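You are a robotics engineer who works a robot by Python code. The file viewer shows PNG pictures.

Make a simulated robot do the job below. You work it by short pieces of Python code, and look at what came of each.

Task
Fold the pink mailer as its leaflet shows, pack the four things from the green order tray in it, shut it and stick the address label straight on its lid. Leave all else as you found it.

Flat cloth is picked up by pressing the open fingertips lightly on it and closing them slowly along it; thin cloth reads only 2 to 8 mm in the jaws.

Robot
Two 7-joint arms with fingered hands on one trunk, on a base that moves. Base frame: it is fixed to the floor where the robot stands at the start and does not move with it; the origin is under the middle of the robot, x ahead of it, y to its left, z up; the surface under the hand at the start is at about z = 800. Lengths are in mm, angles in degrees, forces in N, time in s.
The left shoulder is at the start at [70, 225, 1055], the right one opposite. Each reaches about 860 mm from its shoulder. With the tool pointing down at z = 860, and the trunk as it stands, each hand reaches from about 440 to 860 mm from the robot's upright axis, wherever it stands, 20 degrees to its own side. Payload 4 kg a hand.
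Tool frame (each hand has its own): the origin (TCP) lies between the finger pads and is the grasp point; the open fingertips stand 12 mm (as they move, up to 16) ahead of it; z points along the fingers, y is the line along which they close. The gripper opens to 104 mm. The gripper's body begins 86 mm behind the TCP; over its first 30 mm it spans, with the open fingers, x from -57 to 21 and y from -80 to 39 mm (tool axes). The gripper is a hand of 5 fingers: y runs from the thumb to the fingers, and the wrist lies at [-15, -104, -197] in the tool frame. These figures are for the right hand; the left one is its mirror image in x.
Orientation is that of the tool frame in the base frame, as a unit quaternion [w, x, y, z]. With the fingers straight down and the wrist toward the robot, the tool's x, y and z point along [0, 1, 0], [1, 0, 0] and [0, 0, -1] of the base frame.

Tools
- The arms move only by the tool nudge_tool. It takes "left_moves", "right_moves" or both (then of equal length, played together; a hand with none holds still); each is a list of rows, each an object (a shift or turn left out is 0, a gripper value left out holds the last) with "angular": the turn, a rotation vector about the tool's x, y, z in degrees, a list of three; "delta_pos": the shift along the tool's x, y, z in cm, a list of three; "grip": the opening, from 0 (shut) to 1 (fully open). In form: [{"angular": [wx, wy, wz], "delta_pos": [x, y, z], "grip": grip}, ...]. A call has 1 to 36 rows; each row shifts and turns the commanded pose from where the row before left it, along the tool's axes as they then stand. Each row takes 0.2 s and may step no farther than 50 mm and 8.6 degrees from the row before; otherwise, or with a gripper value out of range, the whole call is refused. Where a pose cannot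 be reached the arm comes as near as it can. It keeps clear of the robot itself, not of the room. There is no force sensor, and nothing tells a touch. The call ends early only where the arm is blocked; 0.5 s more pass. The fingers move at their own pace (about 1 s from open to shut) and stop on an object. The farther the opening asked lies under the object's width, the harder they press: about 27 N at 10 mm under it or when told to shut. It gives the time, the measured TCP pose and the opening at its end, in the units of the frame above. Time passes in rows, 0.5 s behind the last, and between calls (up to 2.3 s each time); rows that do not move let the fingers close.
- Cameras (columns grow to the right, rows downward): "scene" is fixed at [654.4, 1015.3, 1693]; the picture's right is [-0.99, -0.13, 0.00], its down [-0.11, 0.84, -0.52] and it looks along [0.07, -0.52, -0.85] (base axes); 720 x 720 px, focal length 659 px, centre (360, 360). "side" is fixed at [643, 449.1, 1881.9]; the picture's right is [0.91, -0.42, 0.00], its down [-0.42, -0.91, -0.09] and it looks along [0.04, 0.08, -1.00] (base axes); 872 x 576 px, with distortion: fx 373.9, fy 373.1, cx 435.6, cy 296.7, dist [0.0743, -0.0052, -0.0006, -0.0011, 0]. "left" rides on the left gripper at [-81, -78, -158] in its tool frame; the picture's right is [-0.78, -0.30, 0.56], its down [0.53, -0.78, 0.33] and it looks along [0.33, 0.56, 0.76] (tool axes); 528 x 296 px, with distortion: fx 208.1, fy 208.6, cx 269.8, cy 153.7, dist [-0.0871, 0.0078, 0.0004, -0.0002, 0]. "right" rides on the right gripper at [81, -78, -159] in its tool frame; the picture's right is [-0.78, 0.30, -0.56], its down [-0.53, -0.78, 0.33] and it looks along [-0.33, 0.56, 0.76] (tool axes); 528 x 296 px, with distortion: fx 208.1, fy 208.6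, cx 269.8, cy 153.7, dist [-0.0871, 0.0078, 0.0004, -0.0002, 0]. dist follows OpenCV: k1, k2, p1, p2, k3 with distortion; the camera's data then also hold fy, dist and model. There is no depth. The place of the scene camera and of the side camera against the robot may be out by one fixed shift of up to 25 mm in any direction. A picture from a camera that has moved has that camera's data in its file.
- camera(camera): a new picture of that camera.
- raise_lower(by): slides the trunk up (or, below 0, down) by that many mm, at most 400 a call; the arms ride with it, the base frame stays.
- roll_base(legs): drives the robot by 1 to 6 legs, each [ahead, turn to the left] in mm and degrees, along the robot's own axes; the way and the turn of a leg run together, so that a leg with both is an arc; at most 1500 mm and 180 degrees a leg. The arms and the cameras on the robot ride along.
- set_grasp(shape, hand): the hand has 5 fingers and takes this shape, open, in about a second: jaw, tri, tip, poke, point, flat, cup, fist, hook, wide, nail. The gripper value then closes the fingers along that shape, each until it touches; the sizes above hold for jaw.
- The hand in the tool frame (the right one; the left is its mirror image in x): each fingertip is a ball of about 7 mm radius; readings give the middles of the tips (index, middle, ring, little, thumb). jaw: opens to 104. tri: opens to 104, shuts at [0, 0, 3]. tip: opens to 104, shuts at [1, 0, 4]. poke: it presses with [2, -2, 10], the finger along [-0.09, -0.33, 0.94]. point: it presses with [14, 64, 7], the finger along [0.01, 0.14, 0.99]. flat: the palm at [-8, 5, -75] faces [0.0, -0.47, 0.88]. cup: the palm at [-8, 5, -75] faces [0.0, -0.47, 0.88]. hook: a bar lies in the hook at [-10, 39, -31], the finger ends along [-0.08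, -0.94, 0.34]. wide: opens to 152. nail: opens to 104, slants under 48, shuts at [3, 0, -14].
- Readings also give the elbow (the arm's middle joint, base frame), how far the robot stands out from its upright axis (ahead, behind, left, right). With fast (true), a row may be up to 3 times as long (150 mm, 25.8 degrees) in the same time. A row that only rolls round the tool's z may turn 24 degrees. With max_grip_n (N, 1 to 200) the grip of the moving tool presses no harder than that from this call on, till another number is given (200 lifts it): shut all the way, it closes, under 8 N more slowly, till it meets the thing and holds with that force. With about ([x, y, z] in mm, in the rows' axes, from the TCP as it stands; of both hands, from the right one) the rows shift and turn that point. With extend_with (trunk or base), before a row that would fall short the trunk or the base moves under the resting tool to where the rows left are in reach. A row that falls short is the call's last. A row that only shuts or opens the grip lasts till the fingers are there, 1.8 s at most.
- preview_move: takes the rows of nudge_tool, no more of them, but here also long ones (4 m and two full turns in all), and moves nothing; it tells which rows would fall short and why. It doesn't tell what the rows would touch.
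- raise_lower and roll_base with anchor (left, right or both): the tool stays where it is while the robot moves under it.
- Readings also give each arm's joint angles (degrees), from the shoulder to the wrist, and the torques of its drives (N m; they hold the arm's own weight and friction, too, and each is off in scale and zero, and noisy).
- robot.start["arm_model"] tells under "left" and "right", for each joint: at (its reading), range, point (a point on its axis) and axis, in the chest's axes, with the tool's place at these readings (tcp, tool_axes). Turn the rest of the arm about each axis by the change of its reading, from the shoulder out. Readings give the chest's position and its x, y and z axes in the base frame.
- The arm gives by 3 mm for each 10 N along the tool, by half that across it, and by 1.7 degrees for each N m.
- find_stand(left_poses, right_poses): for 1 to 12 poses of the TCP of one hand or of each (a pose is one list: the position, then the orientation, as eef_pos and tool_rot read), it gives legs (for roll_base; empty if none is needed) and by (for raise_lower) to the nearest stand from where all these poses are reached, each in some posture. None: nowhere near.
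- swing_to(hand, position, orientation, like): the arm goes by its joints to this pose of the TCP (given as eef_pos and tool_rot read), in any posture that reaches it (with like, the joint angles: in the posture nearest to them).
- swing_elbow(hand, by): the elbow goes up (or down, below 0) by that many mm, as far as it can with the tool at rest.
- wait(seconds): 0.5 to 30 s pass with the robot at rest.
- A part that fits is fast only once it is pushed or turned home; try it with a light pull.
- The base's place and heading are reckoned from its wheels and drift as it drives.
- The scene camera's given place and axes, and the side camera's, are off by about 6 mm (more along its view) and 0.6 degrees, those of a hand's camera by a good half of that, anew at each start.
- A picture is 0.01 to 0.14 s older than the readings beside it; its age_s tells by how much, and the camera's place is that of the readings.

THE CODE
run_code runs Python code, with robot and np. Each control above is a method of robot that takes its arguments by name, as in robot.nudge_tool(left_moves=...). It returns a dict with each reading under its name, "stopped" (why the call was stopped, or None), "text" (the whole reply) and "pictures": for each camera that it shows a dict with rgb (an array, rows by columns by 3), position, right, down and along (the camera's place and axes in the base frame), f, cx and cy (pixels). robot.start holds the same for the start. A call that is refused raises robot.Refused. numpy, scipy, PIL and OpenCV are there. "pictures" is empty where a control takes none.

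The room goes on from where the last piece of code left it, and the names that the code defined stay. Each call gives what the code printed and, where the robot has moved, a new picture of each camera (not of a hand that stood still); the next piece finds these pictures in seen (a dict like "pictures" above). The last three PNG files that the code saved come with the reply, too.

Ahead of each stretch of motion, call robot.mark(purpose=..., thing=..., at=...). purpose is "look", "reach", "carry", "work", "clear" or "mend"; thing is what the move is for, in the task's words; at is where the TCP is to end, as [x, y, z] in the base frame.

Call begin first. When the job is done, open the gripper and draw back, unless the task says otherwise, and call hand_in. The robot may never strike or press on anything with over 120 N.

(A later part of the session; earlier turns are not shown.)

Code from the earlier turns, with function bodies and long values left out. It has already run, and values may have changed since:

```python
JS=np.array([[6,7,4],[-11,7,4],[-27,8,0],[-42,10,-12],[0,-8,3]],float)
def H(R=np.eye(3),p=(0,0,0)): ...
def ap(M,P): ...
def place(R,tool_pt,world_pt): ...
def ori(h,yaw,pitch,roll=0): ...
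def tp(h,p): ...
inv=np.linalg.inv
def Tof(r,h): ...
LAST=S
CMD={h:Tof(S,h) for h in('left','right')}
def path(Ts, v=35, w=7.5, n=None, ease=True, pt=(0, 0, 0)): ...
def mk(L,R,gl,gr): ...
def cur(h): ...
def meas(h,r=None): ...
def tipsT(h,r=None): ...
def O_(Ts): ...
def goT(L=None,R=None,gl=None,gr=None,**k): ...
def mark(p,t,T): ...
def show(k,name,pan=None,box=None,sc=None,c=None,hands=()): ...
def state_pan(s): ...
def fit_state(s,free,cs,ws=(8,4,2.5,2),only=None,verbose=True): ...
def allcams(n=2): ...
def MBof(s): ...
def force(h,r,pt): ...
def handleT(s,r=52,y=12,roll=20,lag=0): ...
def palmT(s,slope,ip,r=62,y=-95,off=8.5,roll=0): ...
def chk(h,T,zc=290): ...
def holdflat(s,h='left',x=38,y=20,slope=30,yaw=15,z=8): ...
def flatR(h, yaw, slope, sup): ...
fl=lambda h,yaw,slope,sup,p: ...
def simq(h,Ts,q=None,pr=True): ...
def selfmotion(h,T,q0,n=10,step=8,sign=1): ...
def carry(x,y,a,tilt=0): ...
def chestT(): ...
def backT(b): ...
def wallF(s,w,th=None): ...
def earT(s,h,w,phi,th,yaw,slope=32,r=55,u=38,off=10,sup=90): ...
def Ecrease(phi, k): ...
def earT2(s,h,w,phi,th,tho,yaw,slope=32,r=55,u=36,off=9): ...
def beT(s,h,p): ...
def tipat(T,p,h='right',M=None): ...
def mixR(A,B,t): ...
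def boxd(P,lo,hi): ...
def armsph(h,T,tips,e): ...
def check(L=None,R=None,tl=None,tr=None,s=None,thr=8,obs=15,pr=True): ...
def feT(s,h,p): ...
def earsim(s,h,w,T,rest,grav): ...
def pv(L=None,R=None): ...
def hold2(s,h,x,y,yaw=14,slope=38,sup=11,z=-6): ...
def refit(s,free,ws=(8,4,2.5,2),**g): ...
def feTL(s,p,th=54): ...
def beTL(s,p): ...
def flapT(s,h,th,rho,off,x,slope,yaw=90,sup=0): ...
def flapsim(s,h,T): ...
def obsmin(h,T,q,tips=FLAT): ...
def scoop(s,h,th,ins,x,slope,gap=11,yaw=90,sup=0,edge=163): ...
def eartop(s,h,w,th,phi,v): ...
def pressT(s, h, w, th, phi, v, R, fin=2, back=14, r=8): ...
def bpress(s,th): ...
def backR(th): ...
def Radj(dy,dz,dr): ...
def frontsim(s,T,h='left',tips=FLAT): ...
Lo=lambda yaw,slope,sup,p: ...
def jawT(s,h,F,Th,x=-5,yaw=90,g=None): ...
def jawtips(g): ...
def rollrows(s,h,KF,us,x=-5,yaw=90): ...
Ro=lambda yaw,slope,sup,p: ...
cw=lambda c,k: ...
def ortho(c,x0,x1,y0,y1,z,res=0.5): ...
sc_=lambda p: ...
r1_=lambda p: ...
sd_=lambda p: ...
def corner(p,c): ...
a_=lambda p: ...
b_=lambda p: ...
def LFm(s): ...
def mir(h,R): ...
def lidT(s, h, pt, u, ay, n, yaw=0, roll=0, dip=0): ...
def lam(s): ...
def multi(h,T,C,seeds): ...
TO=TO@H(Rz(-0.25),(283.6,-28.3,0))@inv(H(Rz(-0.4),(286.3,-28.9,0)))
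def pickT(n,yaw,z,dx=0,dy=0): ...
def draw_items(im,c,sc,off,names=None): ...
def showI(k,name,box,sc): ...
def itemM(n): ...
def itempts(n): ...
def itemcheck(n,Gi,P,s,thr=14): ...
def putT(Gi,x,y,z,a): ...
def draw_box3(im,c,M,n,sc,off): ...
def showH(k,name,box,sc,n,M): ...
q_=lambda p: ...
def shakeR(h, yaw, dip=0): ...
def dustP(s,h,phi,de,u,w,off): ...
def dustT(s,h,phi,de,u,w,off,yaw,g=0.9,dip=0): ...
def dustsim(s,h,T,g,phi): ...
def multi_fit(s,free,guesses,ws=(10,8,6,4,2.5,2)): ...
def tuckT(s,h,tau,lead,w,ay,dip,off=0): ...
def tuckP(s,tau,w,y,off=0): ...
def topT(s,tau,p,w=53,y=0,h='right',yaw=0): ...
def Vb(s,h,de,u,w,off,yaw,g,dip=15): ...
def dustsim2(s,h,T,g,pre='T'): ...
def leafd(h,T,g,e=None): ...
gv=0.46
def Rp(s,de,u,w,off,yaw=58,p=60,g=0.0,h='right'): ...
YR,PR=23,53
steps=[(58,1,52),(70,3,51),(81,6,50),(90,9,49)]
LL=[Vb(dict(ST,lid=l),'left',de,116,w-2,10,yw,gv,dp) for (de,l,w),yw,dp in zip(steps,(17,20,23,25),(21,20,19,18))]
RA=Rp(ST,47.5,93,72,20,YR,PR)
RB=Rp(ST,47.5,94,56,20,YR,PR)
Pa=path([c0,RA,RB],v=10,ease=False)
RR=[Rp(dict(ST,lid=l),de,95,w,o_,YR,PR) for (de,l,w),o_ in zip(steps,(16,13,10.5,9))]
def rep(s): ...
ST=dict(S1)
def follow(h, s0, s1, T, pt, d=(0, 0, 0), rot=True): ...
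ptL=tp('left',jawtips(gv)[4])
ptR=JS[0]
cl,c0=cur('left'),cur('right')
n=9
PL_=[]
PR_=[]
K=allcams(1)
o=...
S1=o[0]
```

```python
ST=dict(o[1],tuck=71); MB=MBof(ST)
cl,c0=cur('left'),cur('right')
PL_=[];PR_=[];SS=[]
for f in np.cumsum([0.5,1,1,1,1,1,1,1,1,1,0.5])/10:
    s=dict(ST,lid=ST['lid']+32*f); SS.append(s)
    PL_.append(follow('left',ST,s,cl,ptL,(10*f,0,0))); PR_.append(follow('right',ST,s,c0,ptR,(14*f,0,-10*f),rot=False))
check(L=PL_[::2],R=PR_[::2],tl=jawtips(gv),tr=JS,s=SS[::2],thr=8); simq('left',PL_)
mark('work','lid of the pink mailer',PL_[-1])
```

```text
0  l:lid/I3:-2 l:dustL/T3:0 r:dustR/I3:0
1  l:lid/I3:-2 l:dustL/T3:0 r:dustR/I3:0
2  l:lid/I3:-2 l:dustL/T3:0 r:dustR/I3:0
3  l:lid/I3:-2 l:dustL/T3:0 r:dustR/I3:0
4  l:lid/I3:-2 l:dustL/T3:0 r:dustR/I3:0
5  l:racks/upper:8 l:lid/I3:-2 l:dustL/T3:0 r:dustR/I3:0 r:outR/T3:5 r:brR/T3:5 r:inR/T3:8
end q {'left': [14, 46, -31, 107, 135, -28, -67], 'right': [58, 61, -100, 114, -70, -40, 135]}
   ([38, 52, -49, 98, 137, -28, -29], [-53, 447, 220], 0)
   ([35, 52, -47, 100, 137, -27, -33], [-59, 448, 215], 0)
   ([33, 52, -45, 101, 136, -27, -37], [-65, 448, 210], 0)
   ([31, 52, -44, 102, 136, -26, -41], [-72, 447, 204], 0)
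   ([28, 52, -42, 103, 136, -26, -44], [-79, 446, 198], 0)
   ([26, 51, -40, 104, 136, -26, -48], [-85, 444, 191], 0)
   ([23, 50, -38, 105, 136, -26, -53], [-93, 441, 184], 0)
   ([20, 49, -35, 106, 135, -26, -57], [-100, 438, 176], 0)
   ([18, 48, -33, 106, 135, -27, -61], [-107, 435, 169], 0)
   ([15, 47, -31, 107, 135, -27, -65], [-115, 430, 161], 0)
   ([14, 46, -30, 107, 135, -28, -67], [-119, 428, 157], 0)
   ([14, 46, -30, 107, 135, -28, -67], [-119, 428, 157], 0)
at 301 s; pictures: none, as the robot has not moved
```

```python
ptI=tp('left',jawtips(gv)[0]); PL_=[]
for f,s in zip(np.cumsum([0.5,1,1,1,1,1,1,1,1,1,0.5])/10,SS):
    Rr=follow('left',ST,dict(ST,lid=ST['lid']+12*f),cl,ptI)[:3,:3]
    T=follow('left',ST,s,cl,ptI,(3*f,0,0)); T=place(Rr,ptI,ap(T,ptI))
    Q=ap(inv(LFm(s))@T,tp('left',jawtips(gv))); Q0=ap(inv(LFm(ST))@cl,tp('left',jawtips(gv)))
    T=H(np.eye(3),LFm(s)[:3,:3]@np.array([0,Q0[4,1]-Q[4,1],Q0[:3,2].max()-Q[:3,2].max()]))@T; PL_.append(T)
print(ap(inv(LFm(SS[-1]))@PL_[-1],tp('left',jawtips(gv))).round())
check(L=PL_[::2],R=PR_[::2],tl=jawtips(gv),tr=JS,s=SS[::2],thr=0); simq('left',PL_[::5])
r=goT(L=PL_,R=PR_)
K=allcams(1)
o=multi_fit(ST,['x','y','a','back','front','lid','tuck','dustL','dustR'],[dict(lid=ST['lid']+31),dict(lid=ST['lid']+25,x=ST['x']-10,a=14)])
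S1=o[0]
show('right','a.png',state_pan(S1),(0,0,528,296),2,K['right'])
show('left','c.png',None,(0,0,528,296),2,K['left'])
show('scene','b.png',state_pan(S1),(300,80,540,340),3.5,K['scene'])
rep(S1)
```

```text
[[119.  90.  -6.]
 [102.  94.  -6.]
 [ 87. 101.  -9.]
 [ 76. 118. -16.]
 [121. 123.  47.]]
0  l:lid/I3:-2
1  l:lid/I3:-2
2  l:lid/I3:-2
3  l:lid/I3:-2
4  l:lid/I3:-2
5  l:lid/M3:-2
end q {'left': [22, 52, -41, 107, 137, -24, -46], 'right': [58, 61, -100, 114, -70, -40, 135]}
   ([38, 53, -49, 98, 137, -28, -28], [-52, 448, 221], 0)
   ([30, 53, -46, 104, 137, -25, -37], [-76, 452, 208], 0)
   ([23, 52, -41, 107, 137, -24, -46], [-98, 449, 190], 0)
   ([23, 52, -41, 107, 137, -24, -46], [-98, 449, 190], 0)
{'x': (258.4, 0.1), 'y': (-45.8, 0.1), 'a': (16.5, 0.1), 'back': (91.1, 0.2), 'front': (85.6, 0.1), 'lid': (41.5, 0.2), 'tuck': (71.5, 0.2), 'dustL': (86.4, 0.5), 'dustR': (92.2, 0.3)} n [289, 349, 351, 396] med 0.42
{'x': (258.4, 0.1), 'y': (-45.8, 0.1), 'a': (16.6, 0.1), 'back': (91.1, 0.2), 'front': (85.6, 0.1), 'lid': (41.5, 0.2), 'tuck': (71.5, 0.2), 'dustL': (86.5, 0.6), 'dustR': (92.1, 0.3)} n [288, 349, 351, 396] med 0.42
[[106.8, 89.0, -7.3], [90.3, 92.5, -9.8], [100.1, 125.0, 44.0]] [-0.6 -0.1  3. ] [22.0, 52.8, -40.6, 107.5, 136.7, -23.1, -46.0]
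[[85.7, -120.5, 57.3], [84.3, -138.6, 62.0], [89.7, -128.6, 60.1]] [ 1.7 -0.9 -0. ] [58.8, 61.0, -100.7, 114.0, -69.1, -39.7, 134.5]
lambda 47.3
at 304 s; pictures: scene, right, left, side, a.png, c.png, b.png
```

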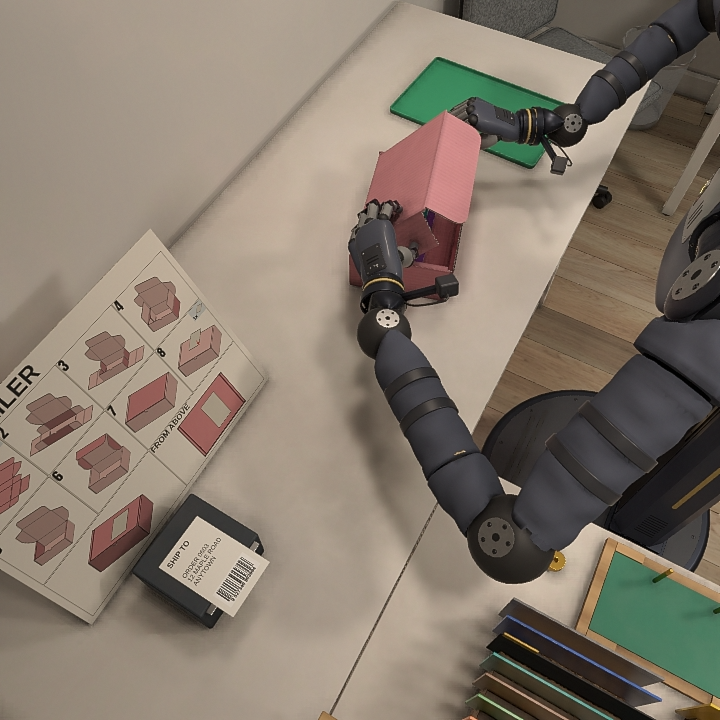

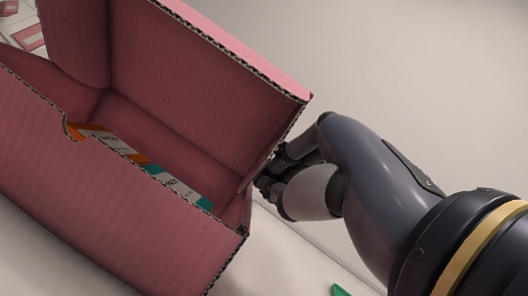

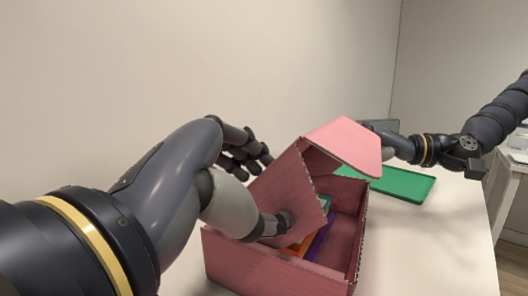

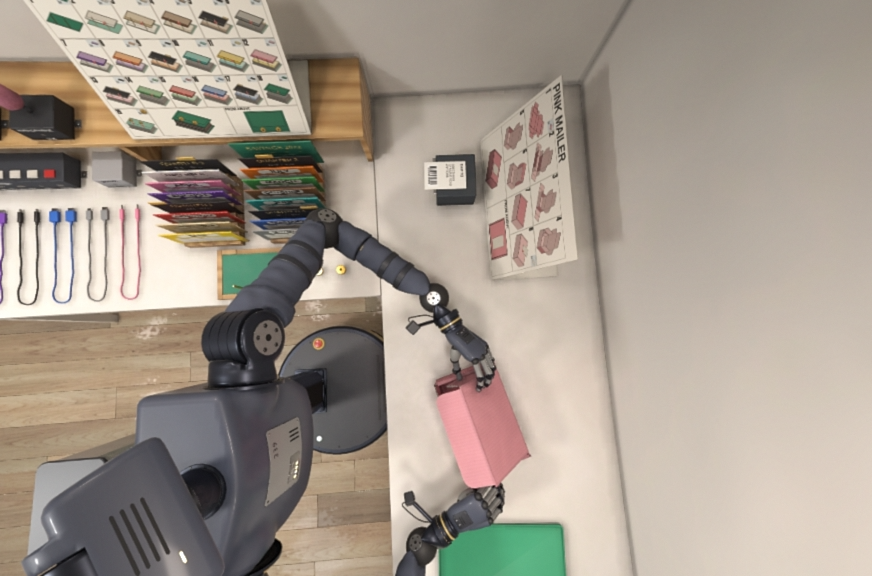

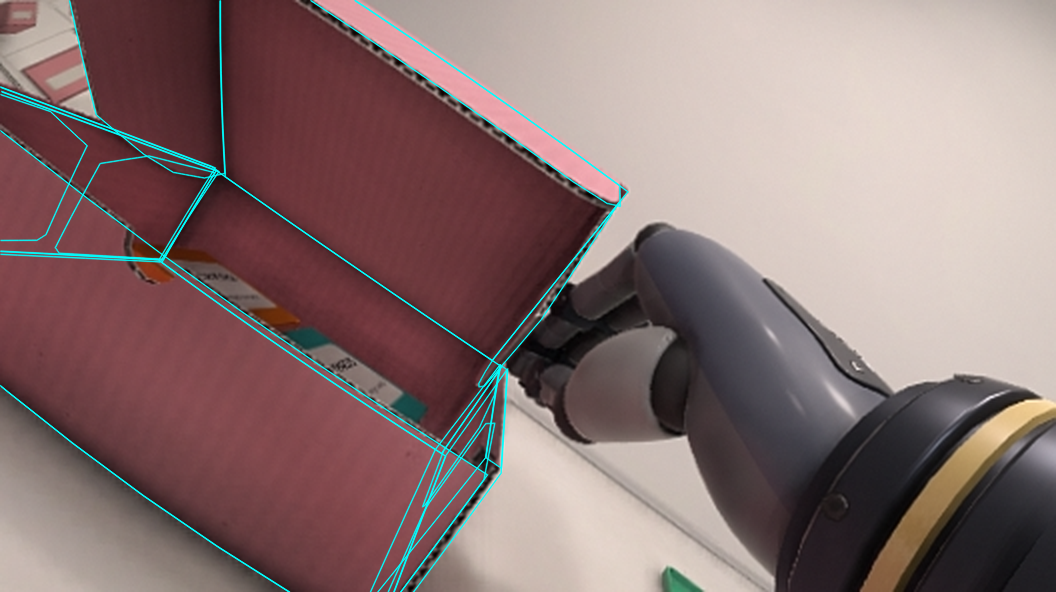

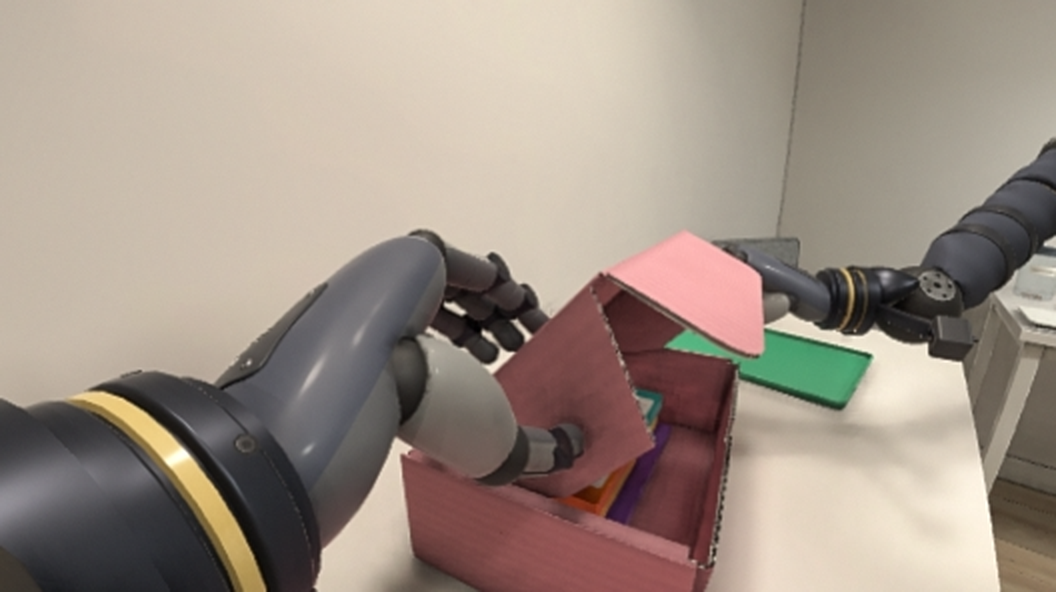

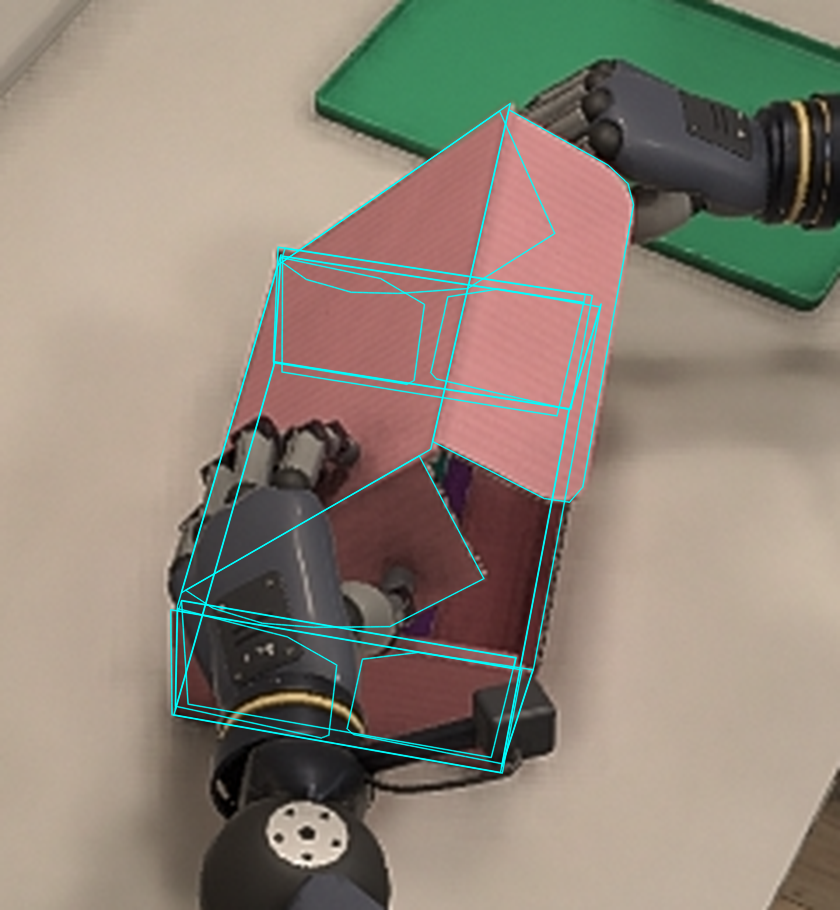

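```python
ST=dict(S1); MB=MBof(ST); gt=0.6; ptT=jawtips(gt)[4]
def thumbT(s,x,z,y=15,p=55,yaw=0,g=gt): return MBof(s)@place(ori('right',yaw,p),jawtips(g)[4],(x,y,z))
print('crease',ap(inv(MB),tuckP(ST,71.5,0,0)).round(1),'tip',ap(inv(MB),tuckP(ST,71.5,72,0)).round(1),'contact',ap(inv(MB),tuckP(ST,71.5,55,0,9)).round(1))
c0=cur('right'); print(ap(inv(MB),c0[:3,3]).round())
q0=ap(inv(MB),tuckP(ST,71.5,55,0,20))
E=thumbT(ST,q0[0],q0[2])
W=[c0,H(np.eye(3),MB[:3,:3]@np.array([-12,-16,10]))@c0,MB@place(ori('right',12,53),(0,0,0),(-75,-150,175)),MB@place(ori('right',4,54),(0,0,0),(-85,-70,228)),E]
P=path(W,v=34); G=[0.0]*5+[gt]*(len(P)-5); print(len(P))
check(R=P,tr=[jawtips(x) for x in G],s=ST,thr=12); q=simq('right',P)
simq('right',[thumbT(ST,-85,135),thumbT(ST,-84,92),thumbT(ST,-99,30)],q)
check(R=[E,thumbT(ST,-85,135),thumbT(ST,-84,92),thumbT(ST,-99,30)],tr=jawtips(gt)); print(pv(R=P+path([E,thumbT(ST,-84,92),thumbT(ST,-99,30)])))
```

```text
crease [-28.    0.  195.6] tip [-93.7   0.  166.1] contact [-81.9   0.  181.3]
[ -27. -128.   99.]
10
5  r:IK5
6  r:IK15
7  r:IK7
9  r:tuck/T3:12
end q {'left': [22, 52, -41, 107, 137, -24, -46], 'right': [64, 36, -98, 140, -33, -88, 88]}
   ([59, 64, -101, 115, -72, -39, 137], [-69, -543, 294], 0)
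   ([61, 68, -100, 120, -69, -38, 135], [-87, -554, 309], 0)
   ([63, 73, -100, 127, -63, -37, 130], [-106, -564, 325], 0)
   ([65, 76, -99, 132, -56, -39, 123], [-117, -569, 334], 0)
   ([67, 73, -100, 139, -45, -47, 112], [-104, -565, 333], 0)
   ([68, 66, -99, 143, -37, -58, 102], [-69, -550, 320], 5)
   ([67, 58, -99, 143, -34, -69, 97], [-30, -524, 302], 15)
   ([66, 49, -99, 143, -33, -78, 93], [5, -491, 282], 7)
   ([64, 39, -98, 141, -33, -85, 89], [35, -450, 262], 0)
   ([64, 36, -98, 140, -33, -88, 88], [45, -432, 254], 0)
   ([64, 36, -98, 140, -33, -88, 88], [45, -432, 254], 0)
   ([58, 36, -103, 133, -43, -85, 94], [31, -433, 230], 0)
   ([55, 35, -106, 127, -49, -83, 99], [22, -430, 214], 0)
   ([49, 34, -110, 119, -57, -83, 105], [4, -425, 188], 0)
   ([49, 34, -110, 119, -57, -83, 105], [4, -425, 188], 0)
end q {'left': [22, 52, -41, 107, 137, -24, -46], 'right': [47, 35, -108, 119, -58, -82, 105]}
right hand would fall short: row 7 (row 7: joint 4 at its end (1 is at the shoulder); short by 10.0 mm and 1.0 degrees; another posture of the arm reaches the last pose; with extend_with the robot looks for a place from which the rows are in reach)
right fingertips at the last pose, as now bent (base frame): [[586.0, 240.0, 868.0], [578.0, 223.0, 864.0], [577.0, 206.0, 867.0], [568.0, 191.0, 877.0], [579.0, 234.0, 869.0]]
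False
at 304 s; pictures: scene, side
```

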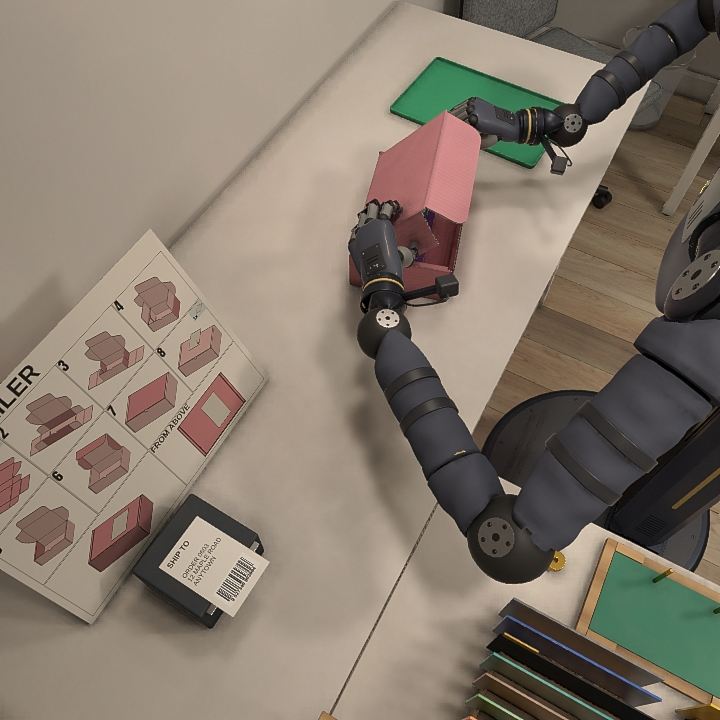

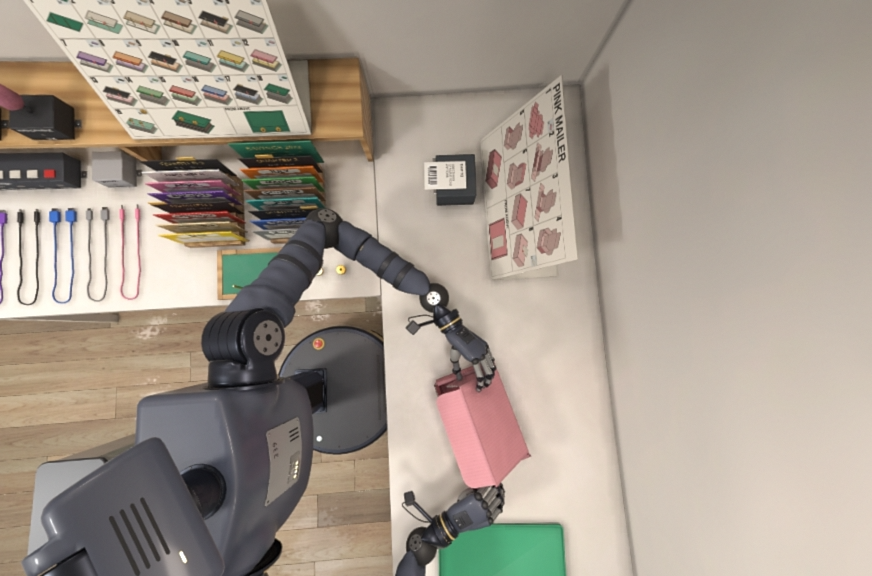

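```python
YT=-12
E=thumbT(ST,q0[0],q0[2],y=18,yaw=YT)
W=[c0,H(np.eye(3),MB[:3,:3]@np.array([-4,-17,10]))@c0,MB@place(ori('right',12,52),(0,0,0),(-28,-152,170)),MB@place(ori('right',-2,52),(0,0,0),(-40,-105,232)),MB@place(ori('right',-9,54),(0,0,0),(-62,-30,236)),E]
P=path(W,v=34); G=[0.0]*7+[gt]*(len(P)-7); print(len(P))
check(R=P,tr=[jawtips(x) for x in G],s=ST,thr=12); q=simq('right',P)
check(R=[E,thumbT(ST,-85,135,18,yaw=YT),thumbT(ST,-84,92,18,yaw=YT),thumbT(ST,-99,30,18,yaw=YT)],tr=jawtips(gt))
```

```text
10
9  r:tuck/T3:12
end q {'left': [22, 52, -41, 107, 137, -24, -46], 'right': [66, 25, -100, 137, -33, -108, 87]}
   ([59, 64, -100, 114, -72, -38, 138], [-67, -542, 294], 0)
   ([63, 66, -99, 118, -65, -36, 133], [-73, -548, 308], 0)
   ([67, 68, -99, 122, -54, -35, 125], [-78, -554, 323], 0)
   ([71, 67, -99, 129, -38, -44, 112], [-69, -551, 330], 0)
   ([74, 62, -99, 136, -28, -58, 102], [-43, -538, 331], 0)
   ([73, 55, -99, 139, -25, -72, 97], [-12, -516, 319], 0)
   ([71, 47, -99, 141, -26, -85, 94], [20, -483, 300], 0)
   ([69, 37, -99, 141, -28, -97, 90], [50, -440, 279], 0)
   ([67, 28, -100, 138, -32, -105, 88], [70, -395, 258], 0)
   ([66, 25, -100, 137, -33, -108, 87], [75, -377, 250], 0)
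   ([66, 25, -100, 137, -33, -108, 87], [75, -377, 250], 0)
end q {'left': [22, 52, -41, 107, 137, -24, -46], 'right': [46, 26, -108, 117, -54, -97, 100]}
at 304 s; pictures: none, as the robot has not moved
```

```python
kw,_=mk(None,O_(P),None,None); t=robot.preview_move(**kw)['text']; print(t[:200])
assert 'every row is in reach' in t
mark('reach','tuck flap of the lid',E)
r=goT(R=P,gr=G)
K=allcams(1)
S1=fit_state(ST,['x','y','a','back','front','lid','tuck','dustL','dustR'],list(K.values()),ws=(8,6,4,2.5,2))
show('right','a.png',state_pan(S1),(0,0,528,296),2,K['right'])
show('left','c.png',state_pan(S1),(0,0,528,296),2,K['left'])
rep(S1); print(ap(inv(MBof(S1)),tipsT('right')).round(1))
```

```text
every row is in reach
right fingertips at the last pose, as now bent (base frame): [[599.0, 236.0, 1029.0], [588.0, 222.0, 1025.0], [583.0, 205.0, 1028.0], [571.0, 192.0, 1038.0], [591.0, 232.0, 1030.
{'x': (248.6, 0.2), 'y': (-48.7, 0.2), 'a': (16.8, 0.1), 'back': (83.6, 0.2), 'front': (92.5, 0.2), 'lid': (49.7, 0.2), 'tuck': (71.5, 0.3), 'dustL': (87.6, 0.2), 'dustR': (91.8, 2.1)} n [250, 306, 362, 226] med 0.31
[[106.3, 90.8, -6.9], [89.8, 93.1, -9.4], [100.7, 125.8, 44.9]] [-1.8  0.4  1.4] [21.9, 52.6, -40.6, 107.3, 136.7, -23.2, -46.2]
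[[209.7, 13.6, -35.0], [212.2, -2.9, -32.2], [195.2, 17.0, 41.2]] [ 2.5 -0.1  0.6] [62.2, 25.2, -97.4, 136.4, -34.8, -105.9, 83.9]
lambda 46.7
[[-27.7  13.6 254.3]
 [-31.4  -2.9 254.2]
 [-37.1 -19.5 257.6]
 [-49.7 -32.  265.9]
 [-73.3  17.  191.6]]
at 306 s; pictures: scene, right, side, a.png, c.png
```

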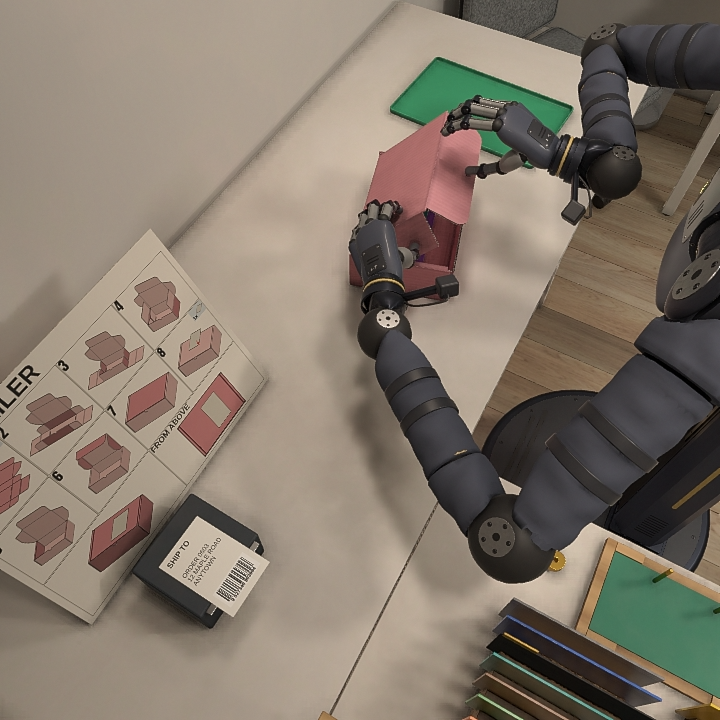

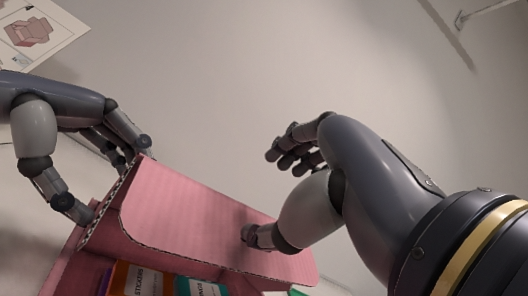

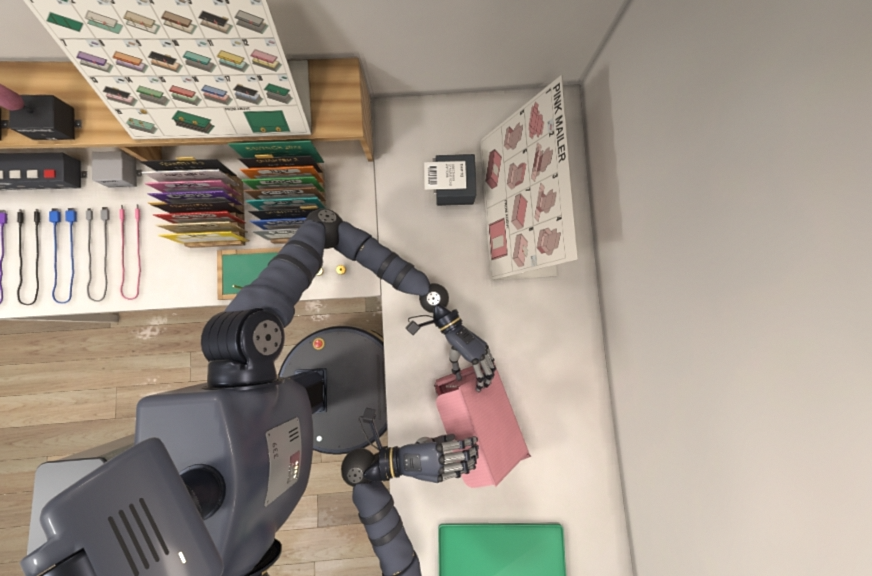

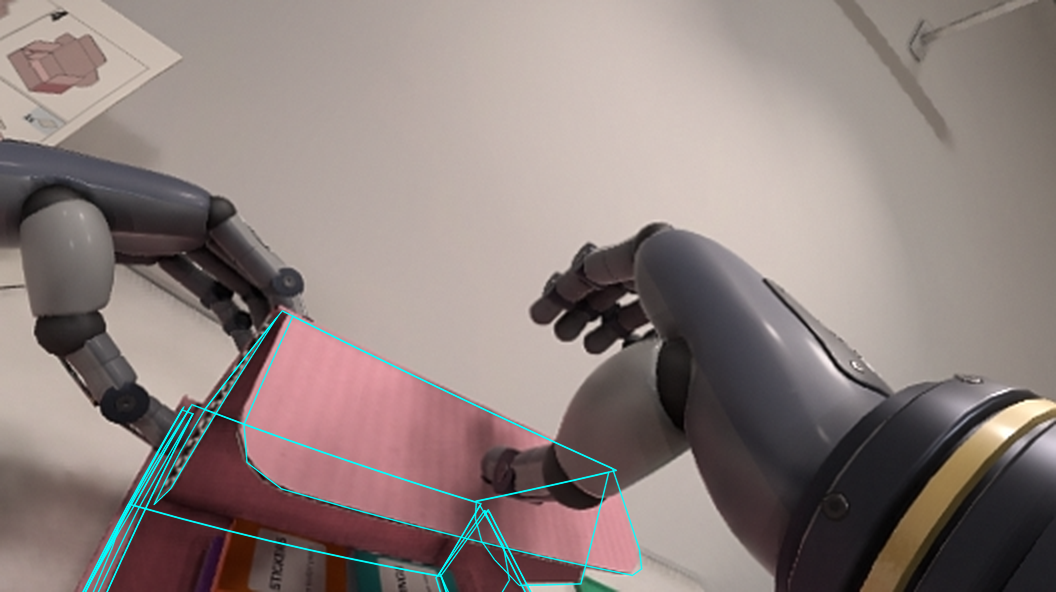

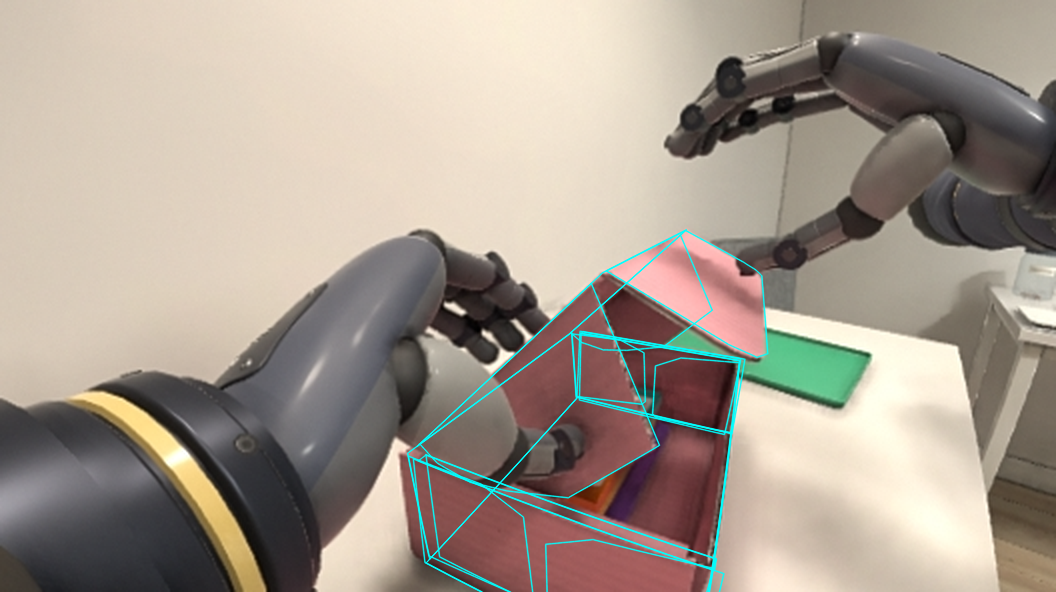

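```python
MB=MBof(ST); cl,c0=cur('left'),cur('right'); offR=meas('right')[:3,3]-c0[:3,3]
def tucksim(s,P):
    # tuck angle when a ball centre P (B frame), radius 9, lies on its outer face
    q=ap(inv(LFm(s))@MBof(s),P); a,b=q[0]-159.8,q[2]; r=np.hypot(a,b); t=np.degrees(np.arctan2(b,a)+np.arcsin(9/r)); return round(t),round(r),ap(inv(MBof(s)),tuckP(s,t,72,0)).round()[[0,2]].tolist()
def Lfollow(s0,s1,T,rotf,dy,du=0):
    Rr=follow('left',s0,dict(s0,lid=s0['lid']+(s1['lid']-s0['lid'])*rotf),T,ptI)[:3,:3]
    T1=place(Rr,ptI,ap(follow('left',s0,s1,T,ptI,(du,dy,0)),ptI)); tl=tp('left',jawtips(gv))
    Q=ap(inv(LFm(s1))@T1,tl); Q0=ap(inv(LFm(s0))@T,tl)
    return H(np.eye(3),LFm(s1)[:3,2]*(Q0[:3,2].max()-Q[:3,2].max()))@T1
fs=np.cumsum([0.5,1,1,1,1,1,1,1,1,0.5])/9; PL_=[];PR_=[];SS=[]
for f in fs:
    s=dict(ST,lid=ST['lid']+18.3*np.interp(f,[0,0.12,1],[0,0.02,1])); SS.append(s)
    p=np.array([np.interp(f,[0,0.5,1],[-83,-83,-83]),17,191.6-(191.6-99)*f])
    PL_.append(Lfollow(ST,s,cl,0.7,5*f,6*f)); PR_.append(H(np.eye(3),-offR)@thumbT(ST,p[0],p[2],p[1],yaw=YT)); print(round(lam(s)),tucksim(s,p),tucksim(dict(s,back=84,lid=s['lid']+7),p))
check(L=PL_[::3],R=PR_[::3],tl=jawtips(gv),tr=jawtips(gt),s=SS[::3],thr=6); simq('left',PL_[-1:]); print(ap(inv(MB)@PL_[-1],tp('left',jawtips(gv))).round())
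```

```text
47 (66, 55, [-97.0, 172.0]) (63, 65, [-88.0, 176.0])
46 (73, 55, [-95.0, 160.0]) (69, 64, [-87.0, 165.0])
44 (79, 53, [-94.0, 147.0]) (74, 62, [-88.0, 153.0])
41 (85, 52, [-92.0, 135.0]) (78, 60, [-87.0, 141.0])
39 (90, 52, [-89.0, 124.0]) (82, 60, [-86.0, 130.0])
37 (95, 53, [-86.0, 113.0]) (86, 60, [-84.0, 119.0])
35 (98, 55, [-83.0, 104.0]) (90, 61, [-82.0, 110.0])
32 (102, 57, [-80.0, 96.0]) (93, 62, [-80.0, 101.0])
30 (104, 60, [-78.0, 89.0]) (95, 64, [-78.0, 93.0])
29 (105, 61, [-77.0, 86.0]) (96, 66, [-77.0, 89.0])
0  l:lid/I3:-2 l:dustL/T3:-0
1  l:lid/I3:-2 l:dustL/T3:1 r:tuck/T3:-6
2  l:lid/I3:-2 l:dustL/T3:3 r:tuck/T2:-9
3  l:racks/upper:10 l:lid/I3:-2 l:dustL/T3:4 l:outL/T3:4 l:brL/T3:4 r:lid/R3:5 r:tuck/T2:-8
end q {'left': [11, 48, -32, 109, 135, -26, -64], 'right': [55, 26, -106, 125, -46, -101, 95]}
   ([11, 48, -32, 109, 135, -26, -64], [-135, 435, 162], 0)
   ([11, 48, -32, 109, 135, -26, -64], [-135, 435, 162], 0)
[[-13.  95. 136.]
 [  2.  98. 129.]
 [ 17. 104. 125.]
 [ 31. 119. 126.]
 [-37. 130.  90.]]
at 306 s; pictures: none, as the robot has not moved
```

```python
print(ap(inv(TO),LAST['left_elbow']).round())
PL_=[];PR_=[];SS=[]
for f in fs:
    s=dict(ST,lid=ST['lid']+18.3*np.interp(f,[0,0.12,1],[0,0.02,1])); SS.append(s)
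    p=np.array([np.interp(f,[0,0.5,1],[-82,-81,-81]),17,191.6-(191.6-103)*f])
    PL_.append(Lfollow(ST,s,cl,0.25,4*f,12*f)); PR_.append(H(np.eye(3),-offR)@thumbT(ST,p[0],p[2],p[1],yaw=YT))
print(tucksim(s,p),tucksim(dict(s,back=84,lid=s['lid']+7),p))
check(L=PL_[-1:],R=PR_[-1:],tl=jawtips(gv),tr=jawtips(gt),s=SS[-1],thr=6,obs=25); simq('left',PL_[-1:]); print(ap(inv(LFm(SS[-1]))@PL_[-1],tp('left',jawtips(gv))).round())
mark('work','tuck flap and lid of the pink mailer',PR_[-1])
r=goT(L=PL_,R=PR_)
K=allcams(1)
o=multi_fit(ST,['x','y','a','back','front','lid','tuck'],[dict(lid=ST['lid']+18,tuck=104),dict(back=85,lid=ST['lid']+24,tuck=97)],ws=(6,4,2.5,2))
S1=o[0]
show('right','a.png',state_pan(S1),(0,0,528,296),2,K['right'])
show('left','c.png',None,(150,60,450,296),3.5,K['left'])
rep(S1); print(ap(inv(MBof(S1)),tipsT('right')).round(1))
```

```text
[-101.  449.  191.]
(106, 57, [-76.0, 86.0]) (97, 61, [-77.0, 89.0])
0  l:racks/upper:23 l:lid/M3:-2 l:dustL/T3:3 r:tuck/T2:-6
end q {'left': [14, 51, -36, 110, 136, -23, -55], 'right': [55, 26, -106, 126, -45, -101, 94]}
   ([14, 51, -36, 110, 136, -23, -55], [-128, 446, 177], 0)
   ([14, 51, -36, 110, 136, -23, -55], [-128, 446, 177], 0)
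[[116.  94.  -7.]
 [ 99.  97.  -6.]
 [ 84. 103.  -7.]
 [ 71. 118. -14.]
 [122. 129.  45.]]
{'x': (255.4, 0.2), 'y': (-45.9, 0.1), 'a': (17.9, 0.1), 'back': (90.7, 0.2), 'front': (86.0, 0.2), 'lid': (60.2, 0.2), 'tuck': (104.2, 0.2)} n [362, 384, 355, 257] med 0.3
{'x': (255.3, 0.1), 'y': (-45.8, 0.1), 'a': (17.8, 0.1), 'back': (90.7, 0.2), 'front': (86.0, 0.2), 'lid': (60.2, 0.2), 'tuck': (104.1, 0.2)} n [362, 383, 354, 264] med 0.31
[[114.5, 93.5, -10.4], [97.9, 95.1, -9.4], [120.4, 129.0, 41.0]] [-1.5 -0.6  2. ] [12.8, 51.7, -35.8, 111.2, 135.8, -22.4, -54.1]
[[143.0, 14.2, -22.7], [146.5, -2.2, -20.6], [152.3, 18.3, 54.7]] [0.9 0.3 2.6] [48.5, 27.3, -99.0, 126.2, -48.1, -96.4, 89.0]
lambda 29.1
[[-33.2  14.2 167.4]
 [-37.2  -2.2 167.3]
 [-43.2 -18.8 170.7]
 [-56.  -31.  179. ]
 [-78.9  18.3 104.3]]
at 309 s; pictures: scene, right, left, side, a.png, c.png
```

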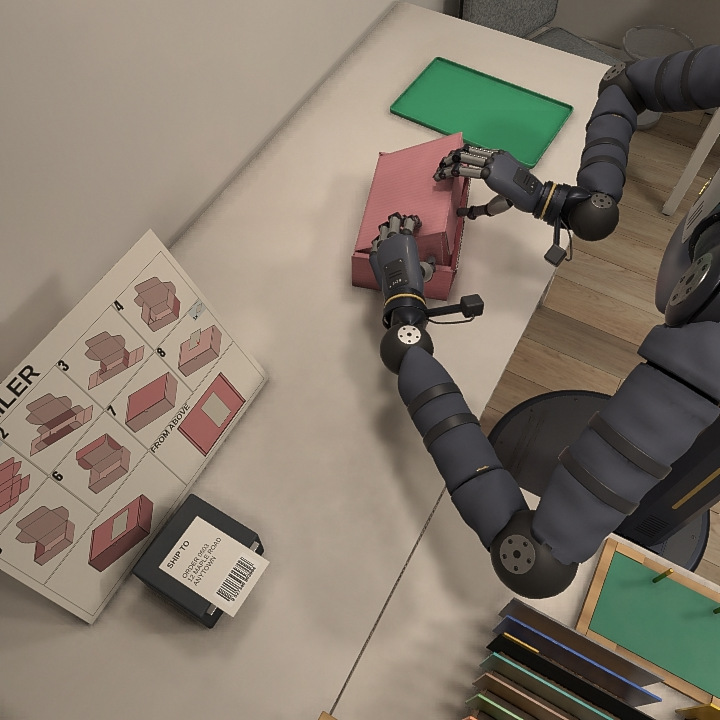

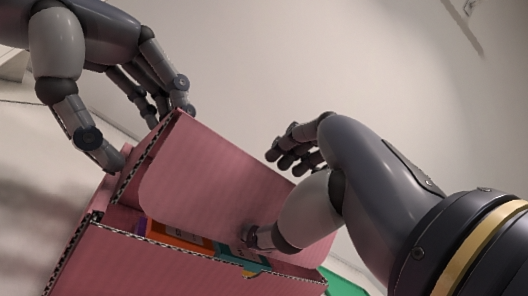

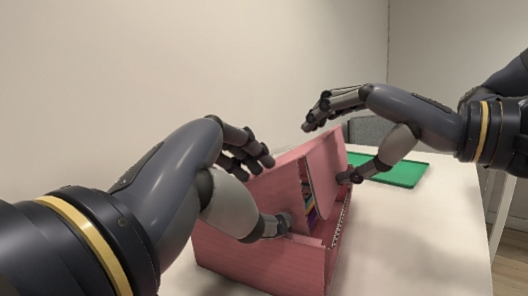

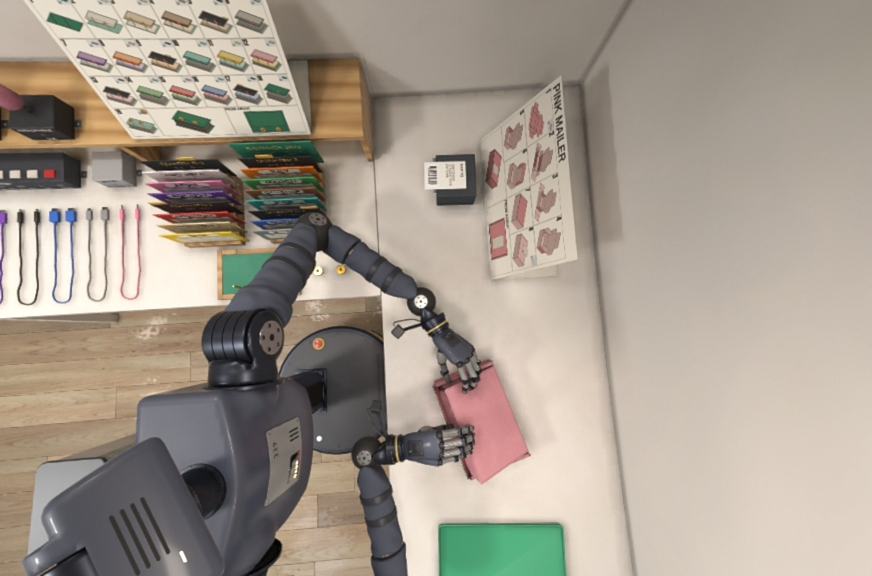

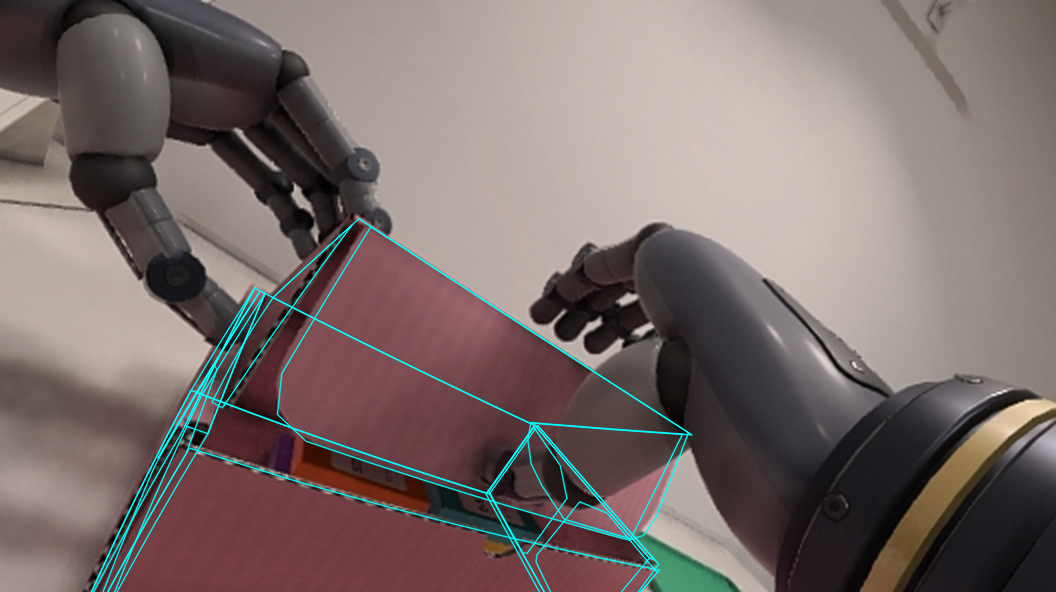

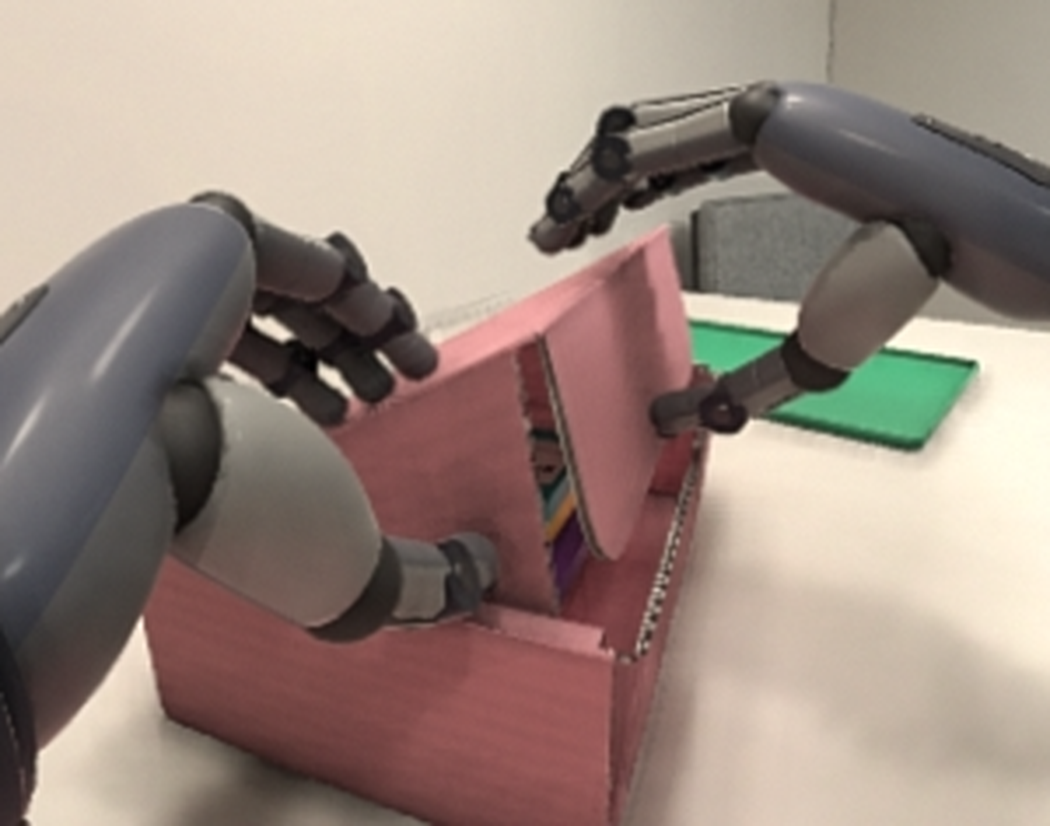

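```python
ST=dict(S1); MB=MBof(ST); cl,c0=cur('left'),cur('right'); offR=meas('right')[:3,3]-c0[:3,3]
fs=np.array([0.12,0.35,0.58,0.82,1.0]); PL_=[];PR_=[]; G=[0.6,0.55,0.5,0.45,0.41]
for f,g_ in zip(fs,G):
    s=dict(ST,lid=ST['lid']+8.5*f); p=np.array([-79-4*f,18.3,104.3-11*f])
    PL_.append(Lfollow(ST,s,cl,0.0,8*min(1,1.6*f),0)); PR_.append(H(np.eye(3),-offR)@thumbT(ST,p[0],p[2],p[1],p=55-2*f,yaw=YT,g=g_))
    print(round(lam(s),1),tucksim(s,p),ap(inv(LFm(s))@H(np.eye(3),offR)@PR_[-1],jawtips(g_))[:2].round().tolist(),ap(inv(MB)@PL_[-1],tp('left',jawtips(gv)))[[1,4]].round().tolist())
check(L=PL_[-1:],R=PR_[-1:],tl=jawtips(gv),tr=jawtips(G[-1]),s=s,thr=4,obs=20)
r=goT(L=PL_,R=PR_,gr=G)
K=allcams(1)
S1=fit_state(dict(ST,lid=ST['lid']+8.5,tuck=97),['x','y','a','back','front','lid','tuck'],list(K.values()),ws=(6,4,2.5,2))
show('right','a.png',None,(0,40,400,296),2.5,K['right'])
show('left','c.png',None,(150,60,450,296),3.2,K['left'])
rep(S1); print(ap(inv(MBof(S1)),tipsT('right')).round(1))
```

```text
28.1 (107, 54, [-74.0, 83.0]) [[142.0, 15.0, -23.0], [145.0, -2.0, -22.0]] [[0.0, 97.0, 130.0], [-43.0, 131.0, 97.0]]
26.1 (106, 51, [-75.0, 78.0]) [[141.0, 15.0, -20.0], [144.0, -1.0, -19.0]] [[-2.0, 100.0, 127.0], [-45.0, 134.0, 94.0]]
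24.2 (105, 48, [-76.0, 72.0]) [[141.0, 16.0, -17.0], [144.0, -1.0, -16.0]] [[-3.0, 103.0, 124.0], [-47.0, 137.0, 91.0]]
22.1 (104, 46, [-77.0, 67.0]) [[141.0, 16.0, -14.0], [144.0, -0.0, -13.0]] [[-5.0, 104.0, 122.0], [-48.0, 137.0, 89.0]]
20.6 (103, 43, [-78.0, 63.0]) [[141.0, 17.0, -12.0], [144.0, 0.0, -10.0]] [[-6.0, 104.0, 120.0], [-49.0, 137.0, 87.0]]
0  l:racks/upper:17 l:lid/R3:-0 l:dustL/R3:2 r:lid/M3:-0 r:tuck/T3:2
end q {'left': [9, 51, -33, 110, 137, -24, -57], 'right': [47, 28, -101, 125, -49, -95, 91]}
{'x': (257.8, 0.2), 'y': (-42.3, 0.1), 'a': (19.4, 0.1), 'back': (91.0, 0.2), 'front': (85.6, 0.2), 'lid': (69.9, 0.2), 'tuck': (92.6, 0.3)} n [334, 368, 325, 308] med 0.41
[[112.4, 99.6, -14.5], [98.1, 103.6, -8.9], [126.8, 136.6, 34.8]] [-1.1  0.5 -0.4] [9.0, 51.1, -33.2, 110.9, 136.5, -24.1, -57.0]
[[144.9, 15.0, -7.5], [149.3, -0.7, -7.2], [161.6, 15.8, 34.2]] [-0.3 -0.6  0.4] [46.6, 28.6, -100.3, 125.8, -49.1, -94.5, 90.7]
lambda 19.2
[[-53.9  15.  132.7]
 [-58.1  -0.7 133.9]
 [-64.3 -17.2 136. ]
 [-78.2 -29.  141.9]
 [-83.4  15.8  98.9]]
at 311 s; pictures: scene, right, left, side, a.png, c.png
```

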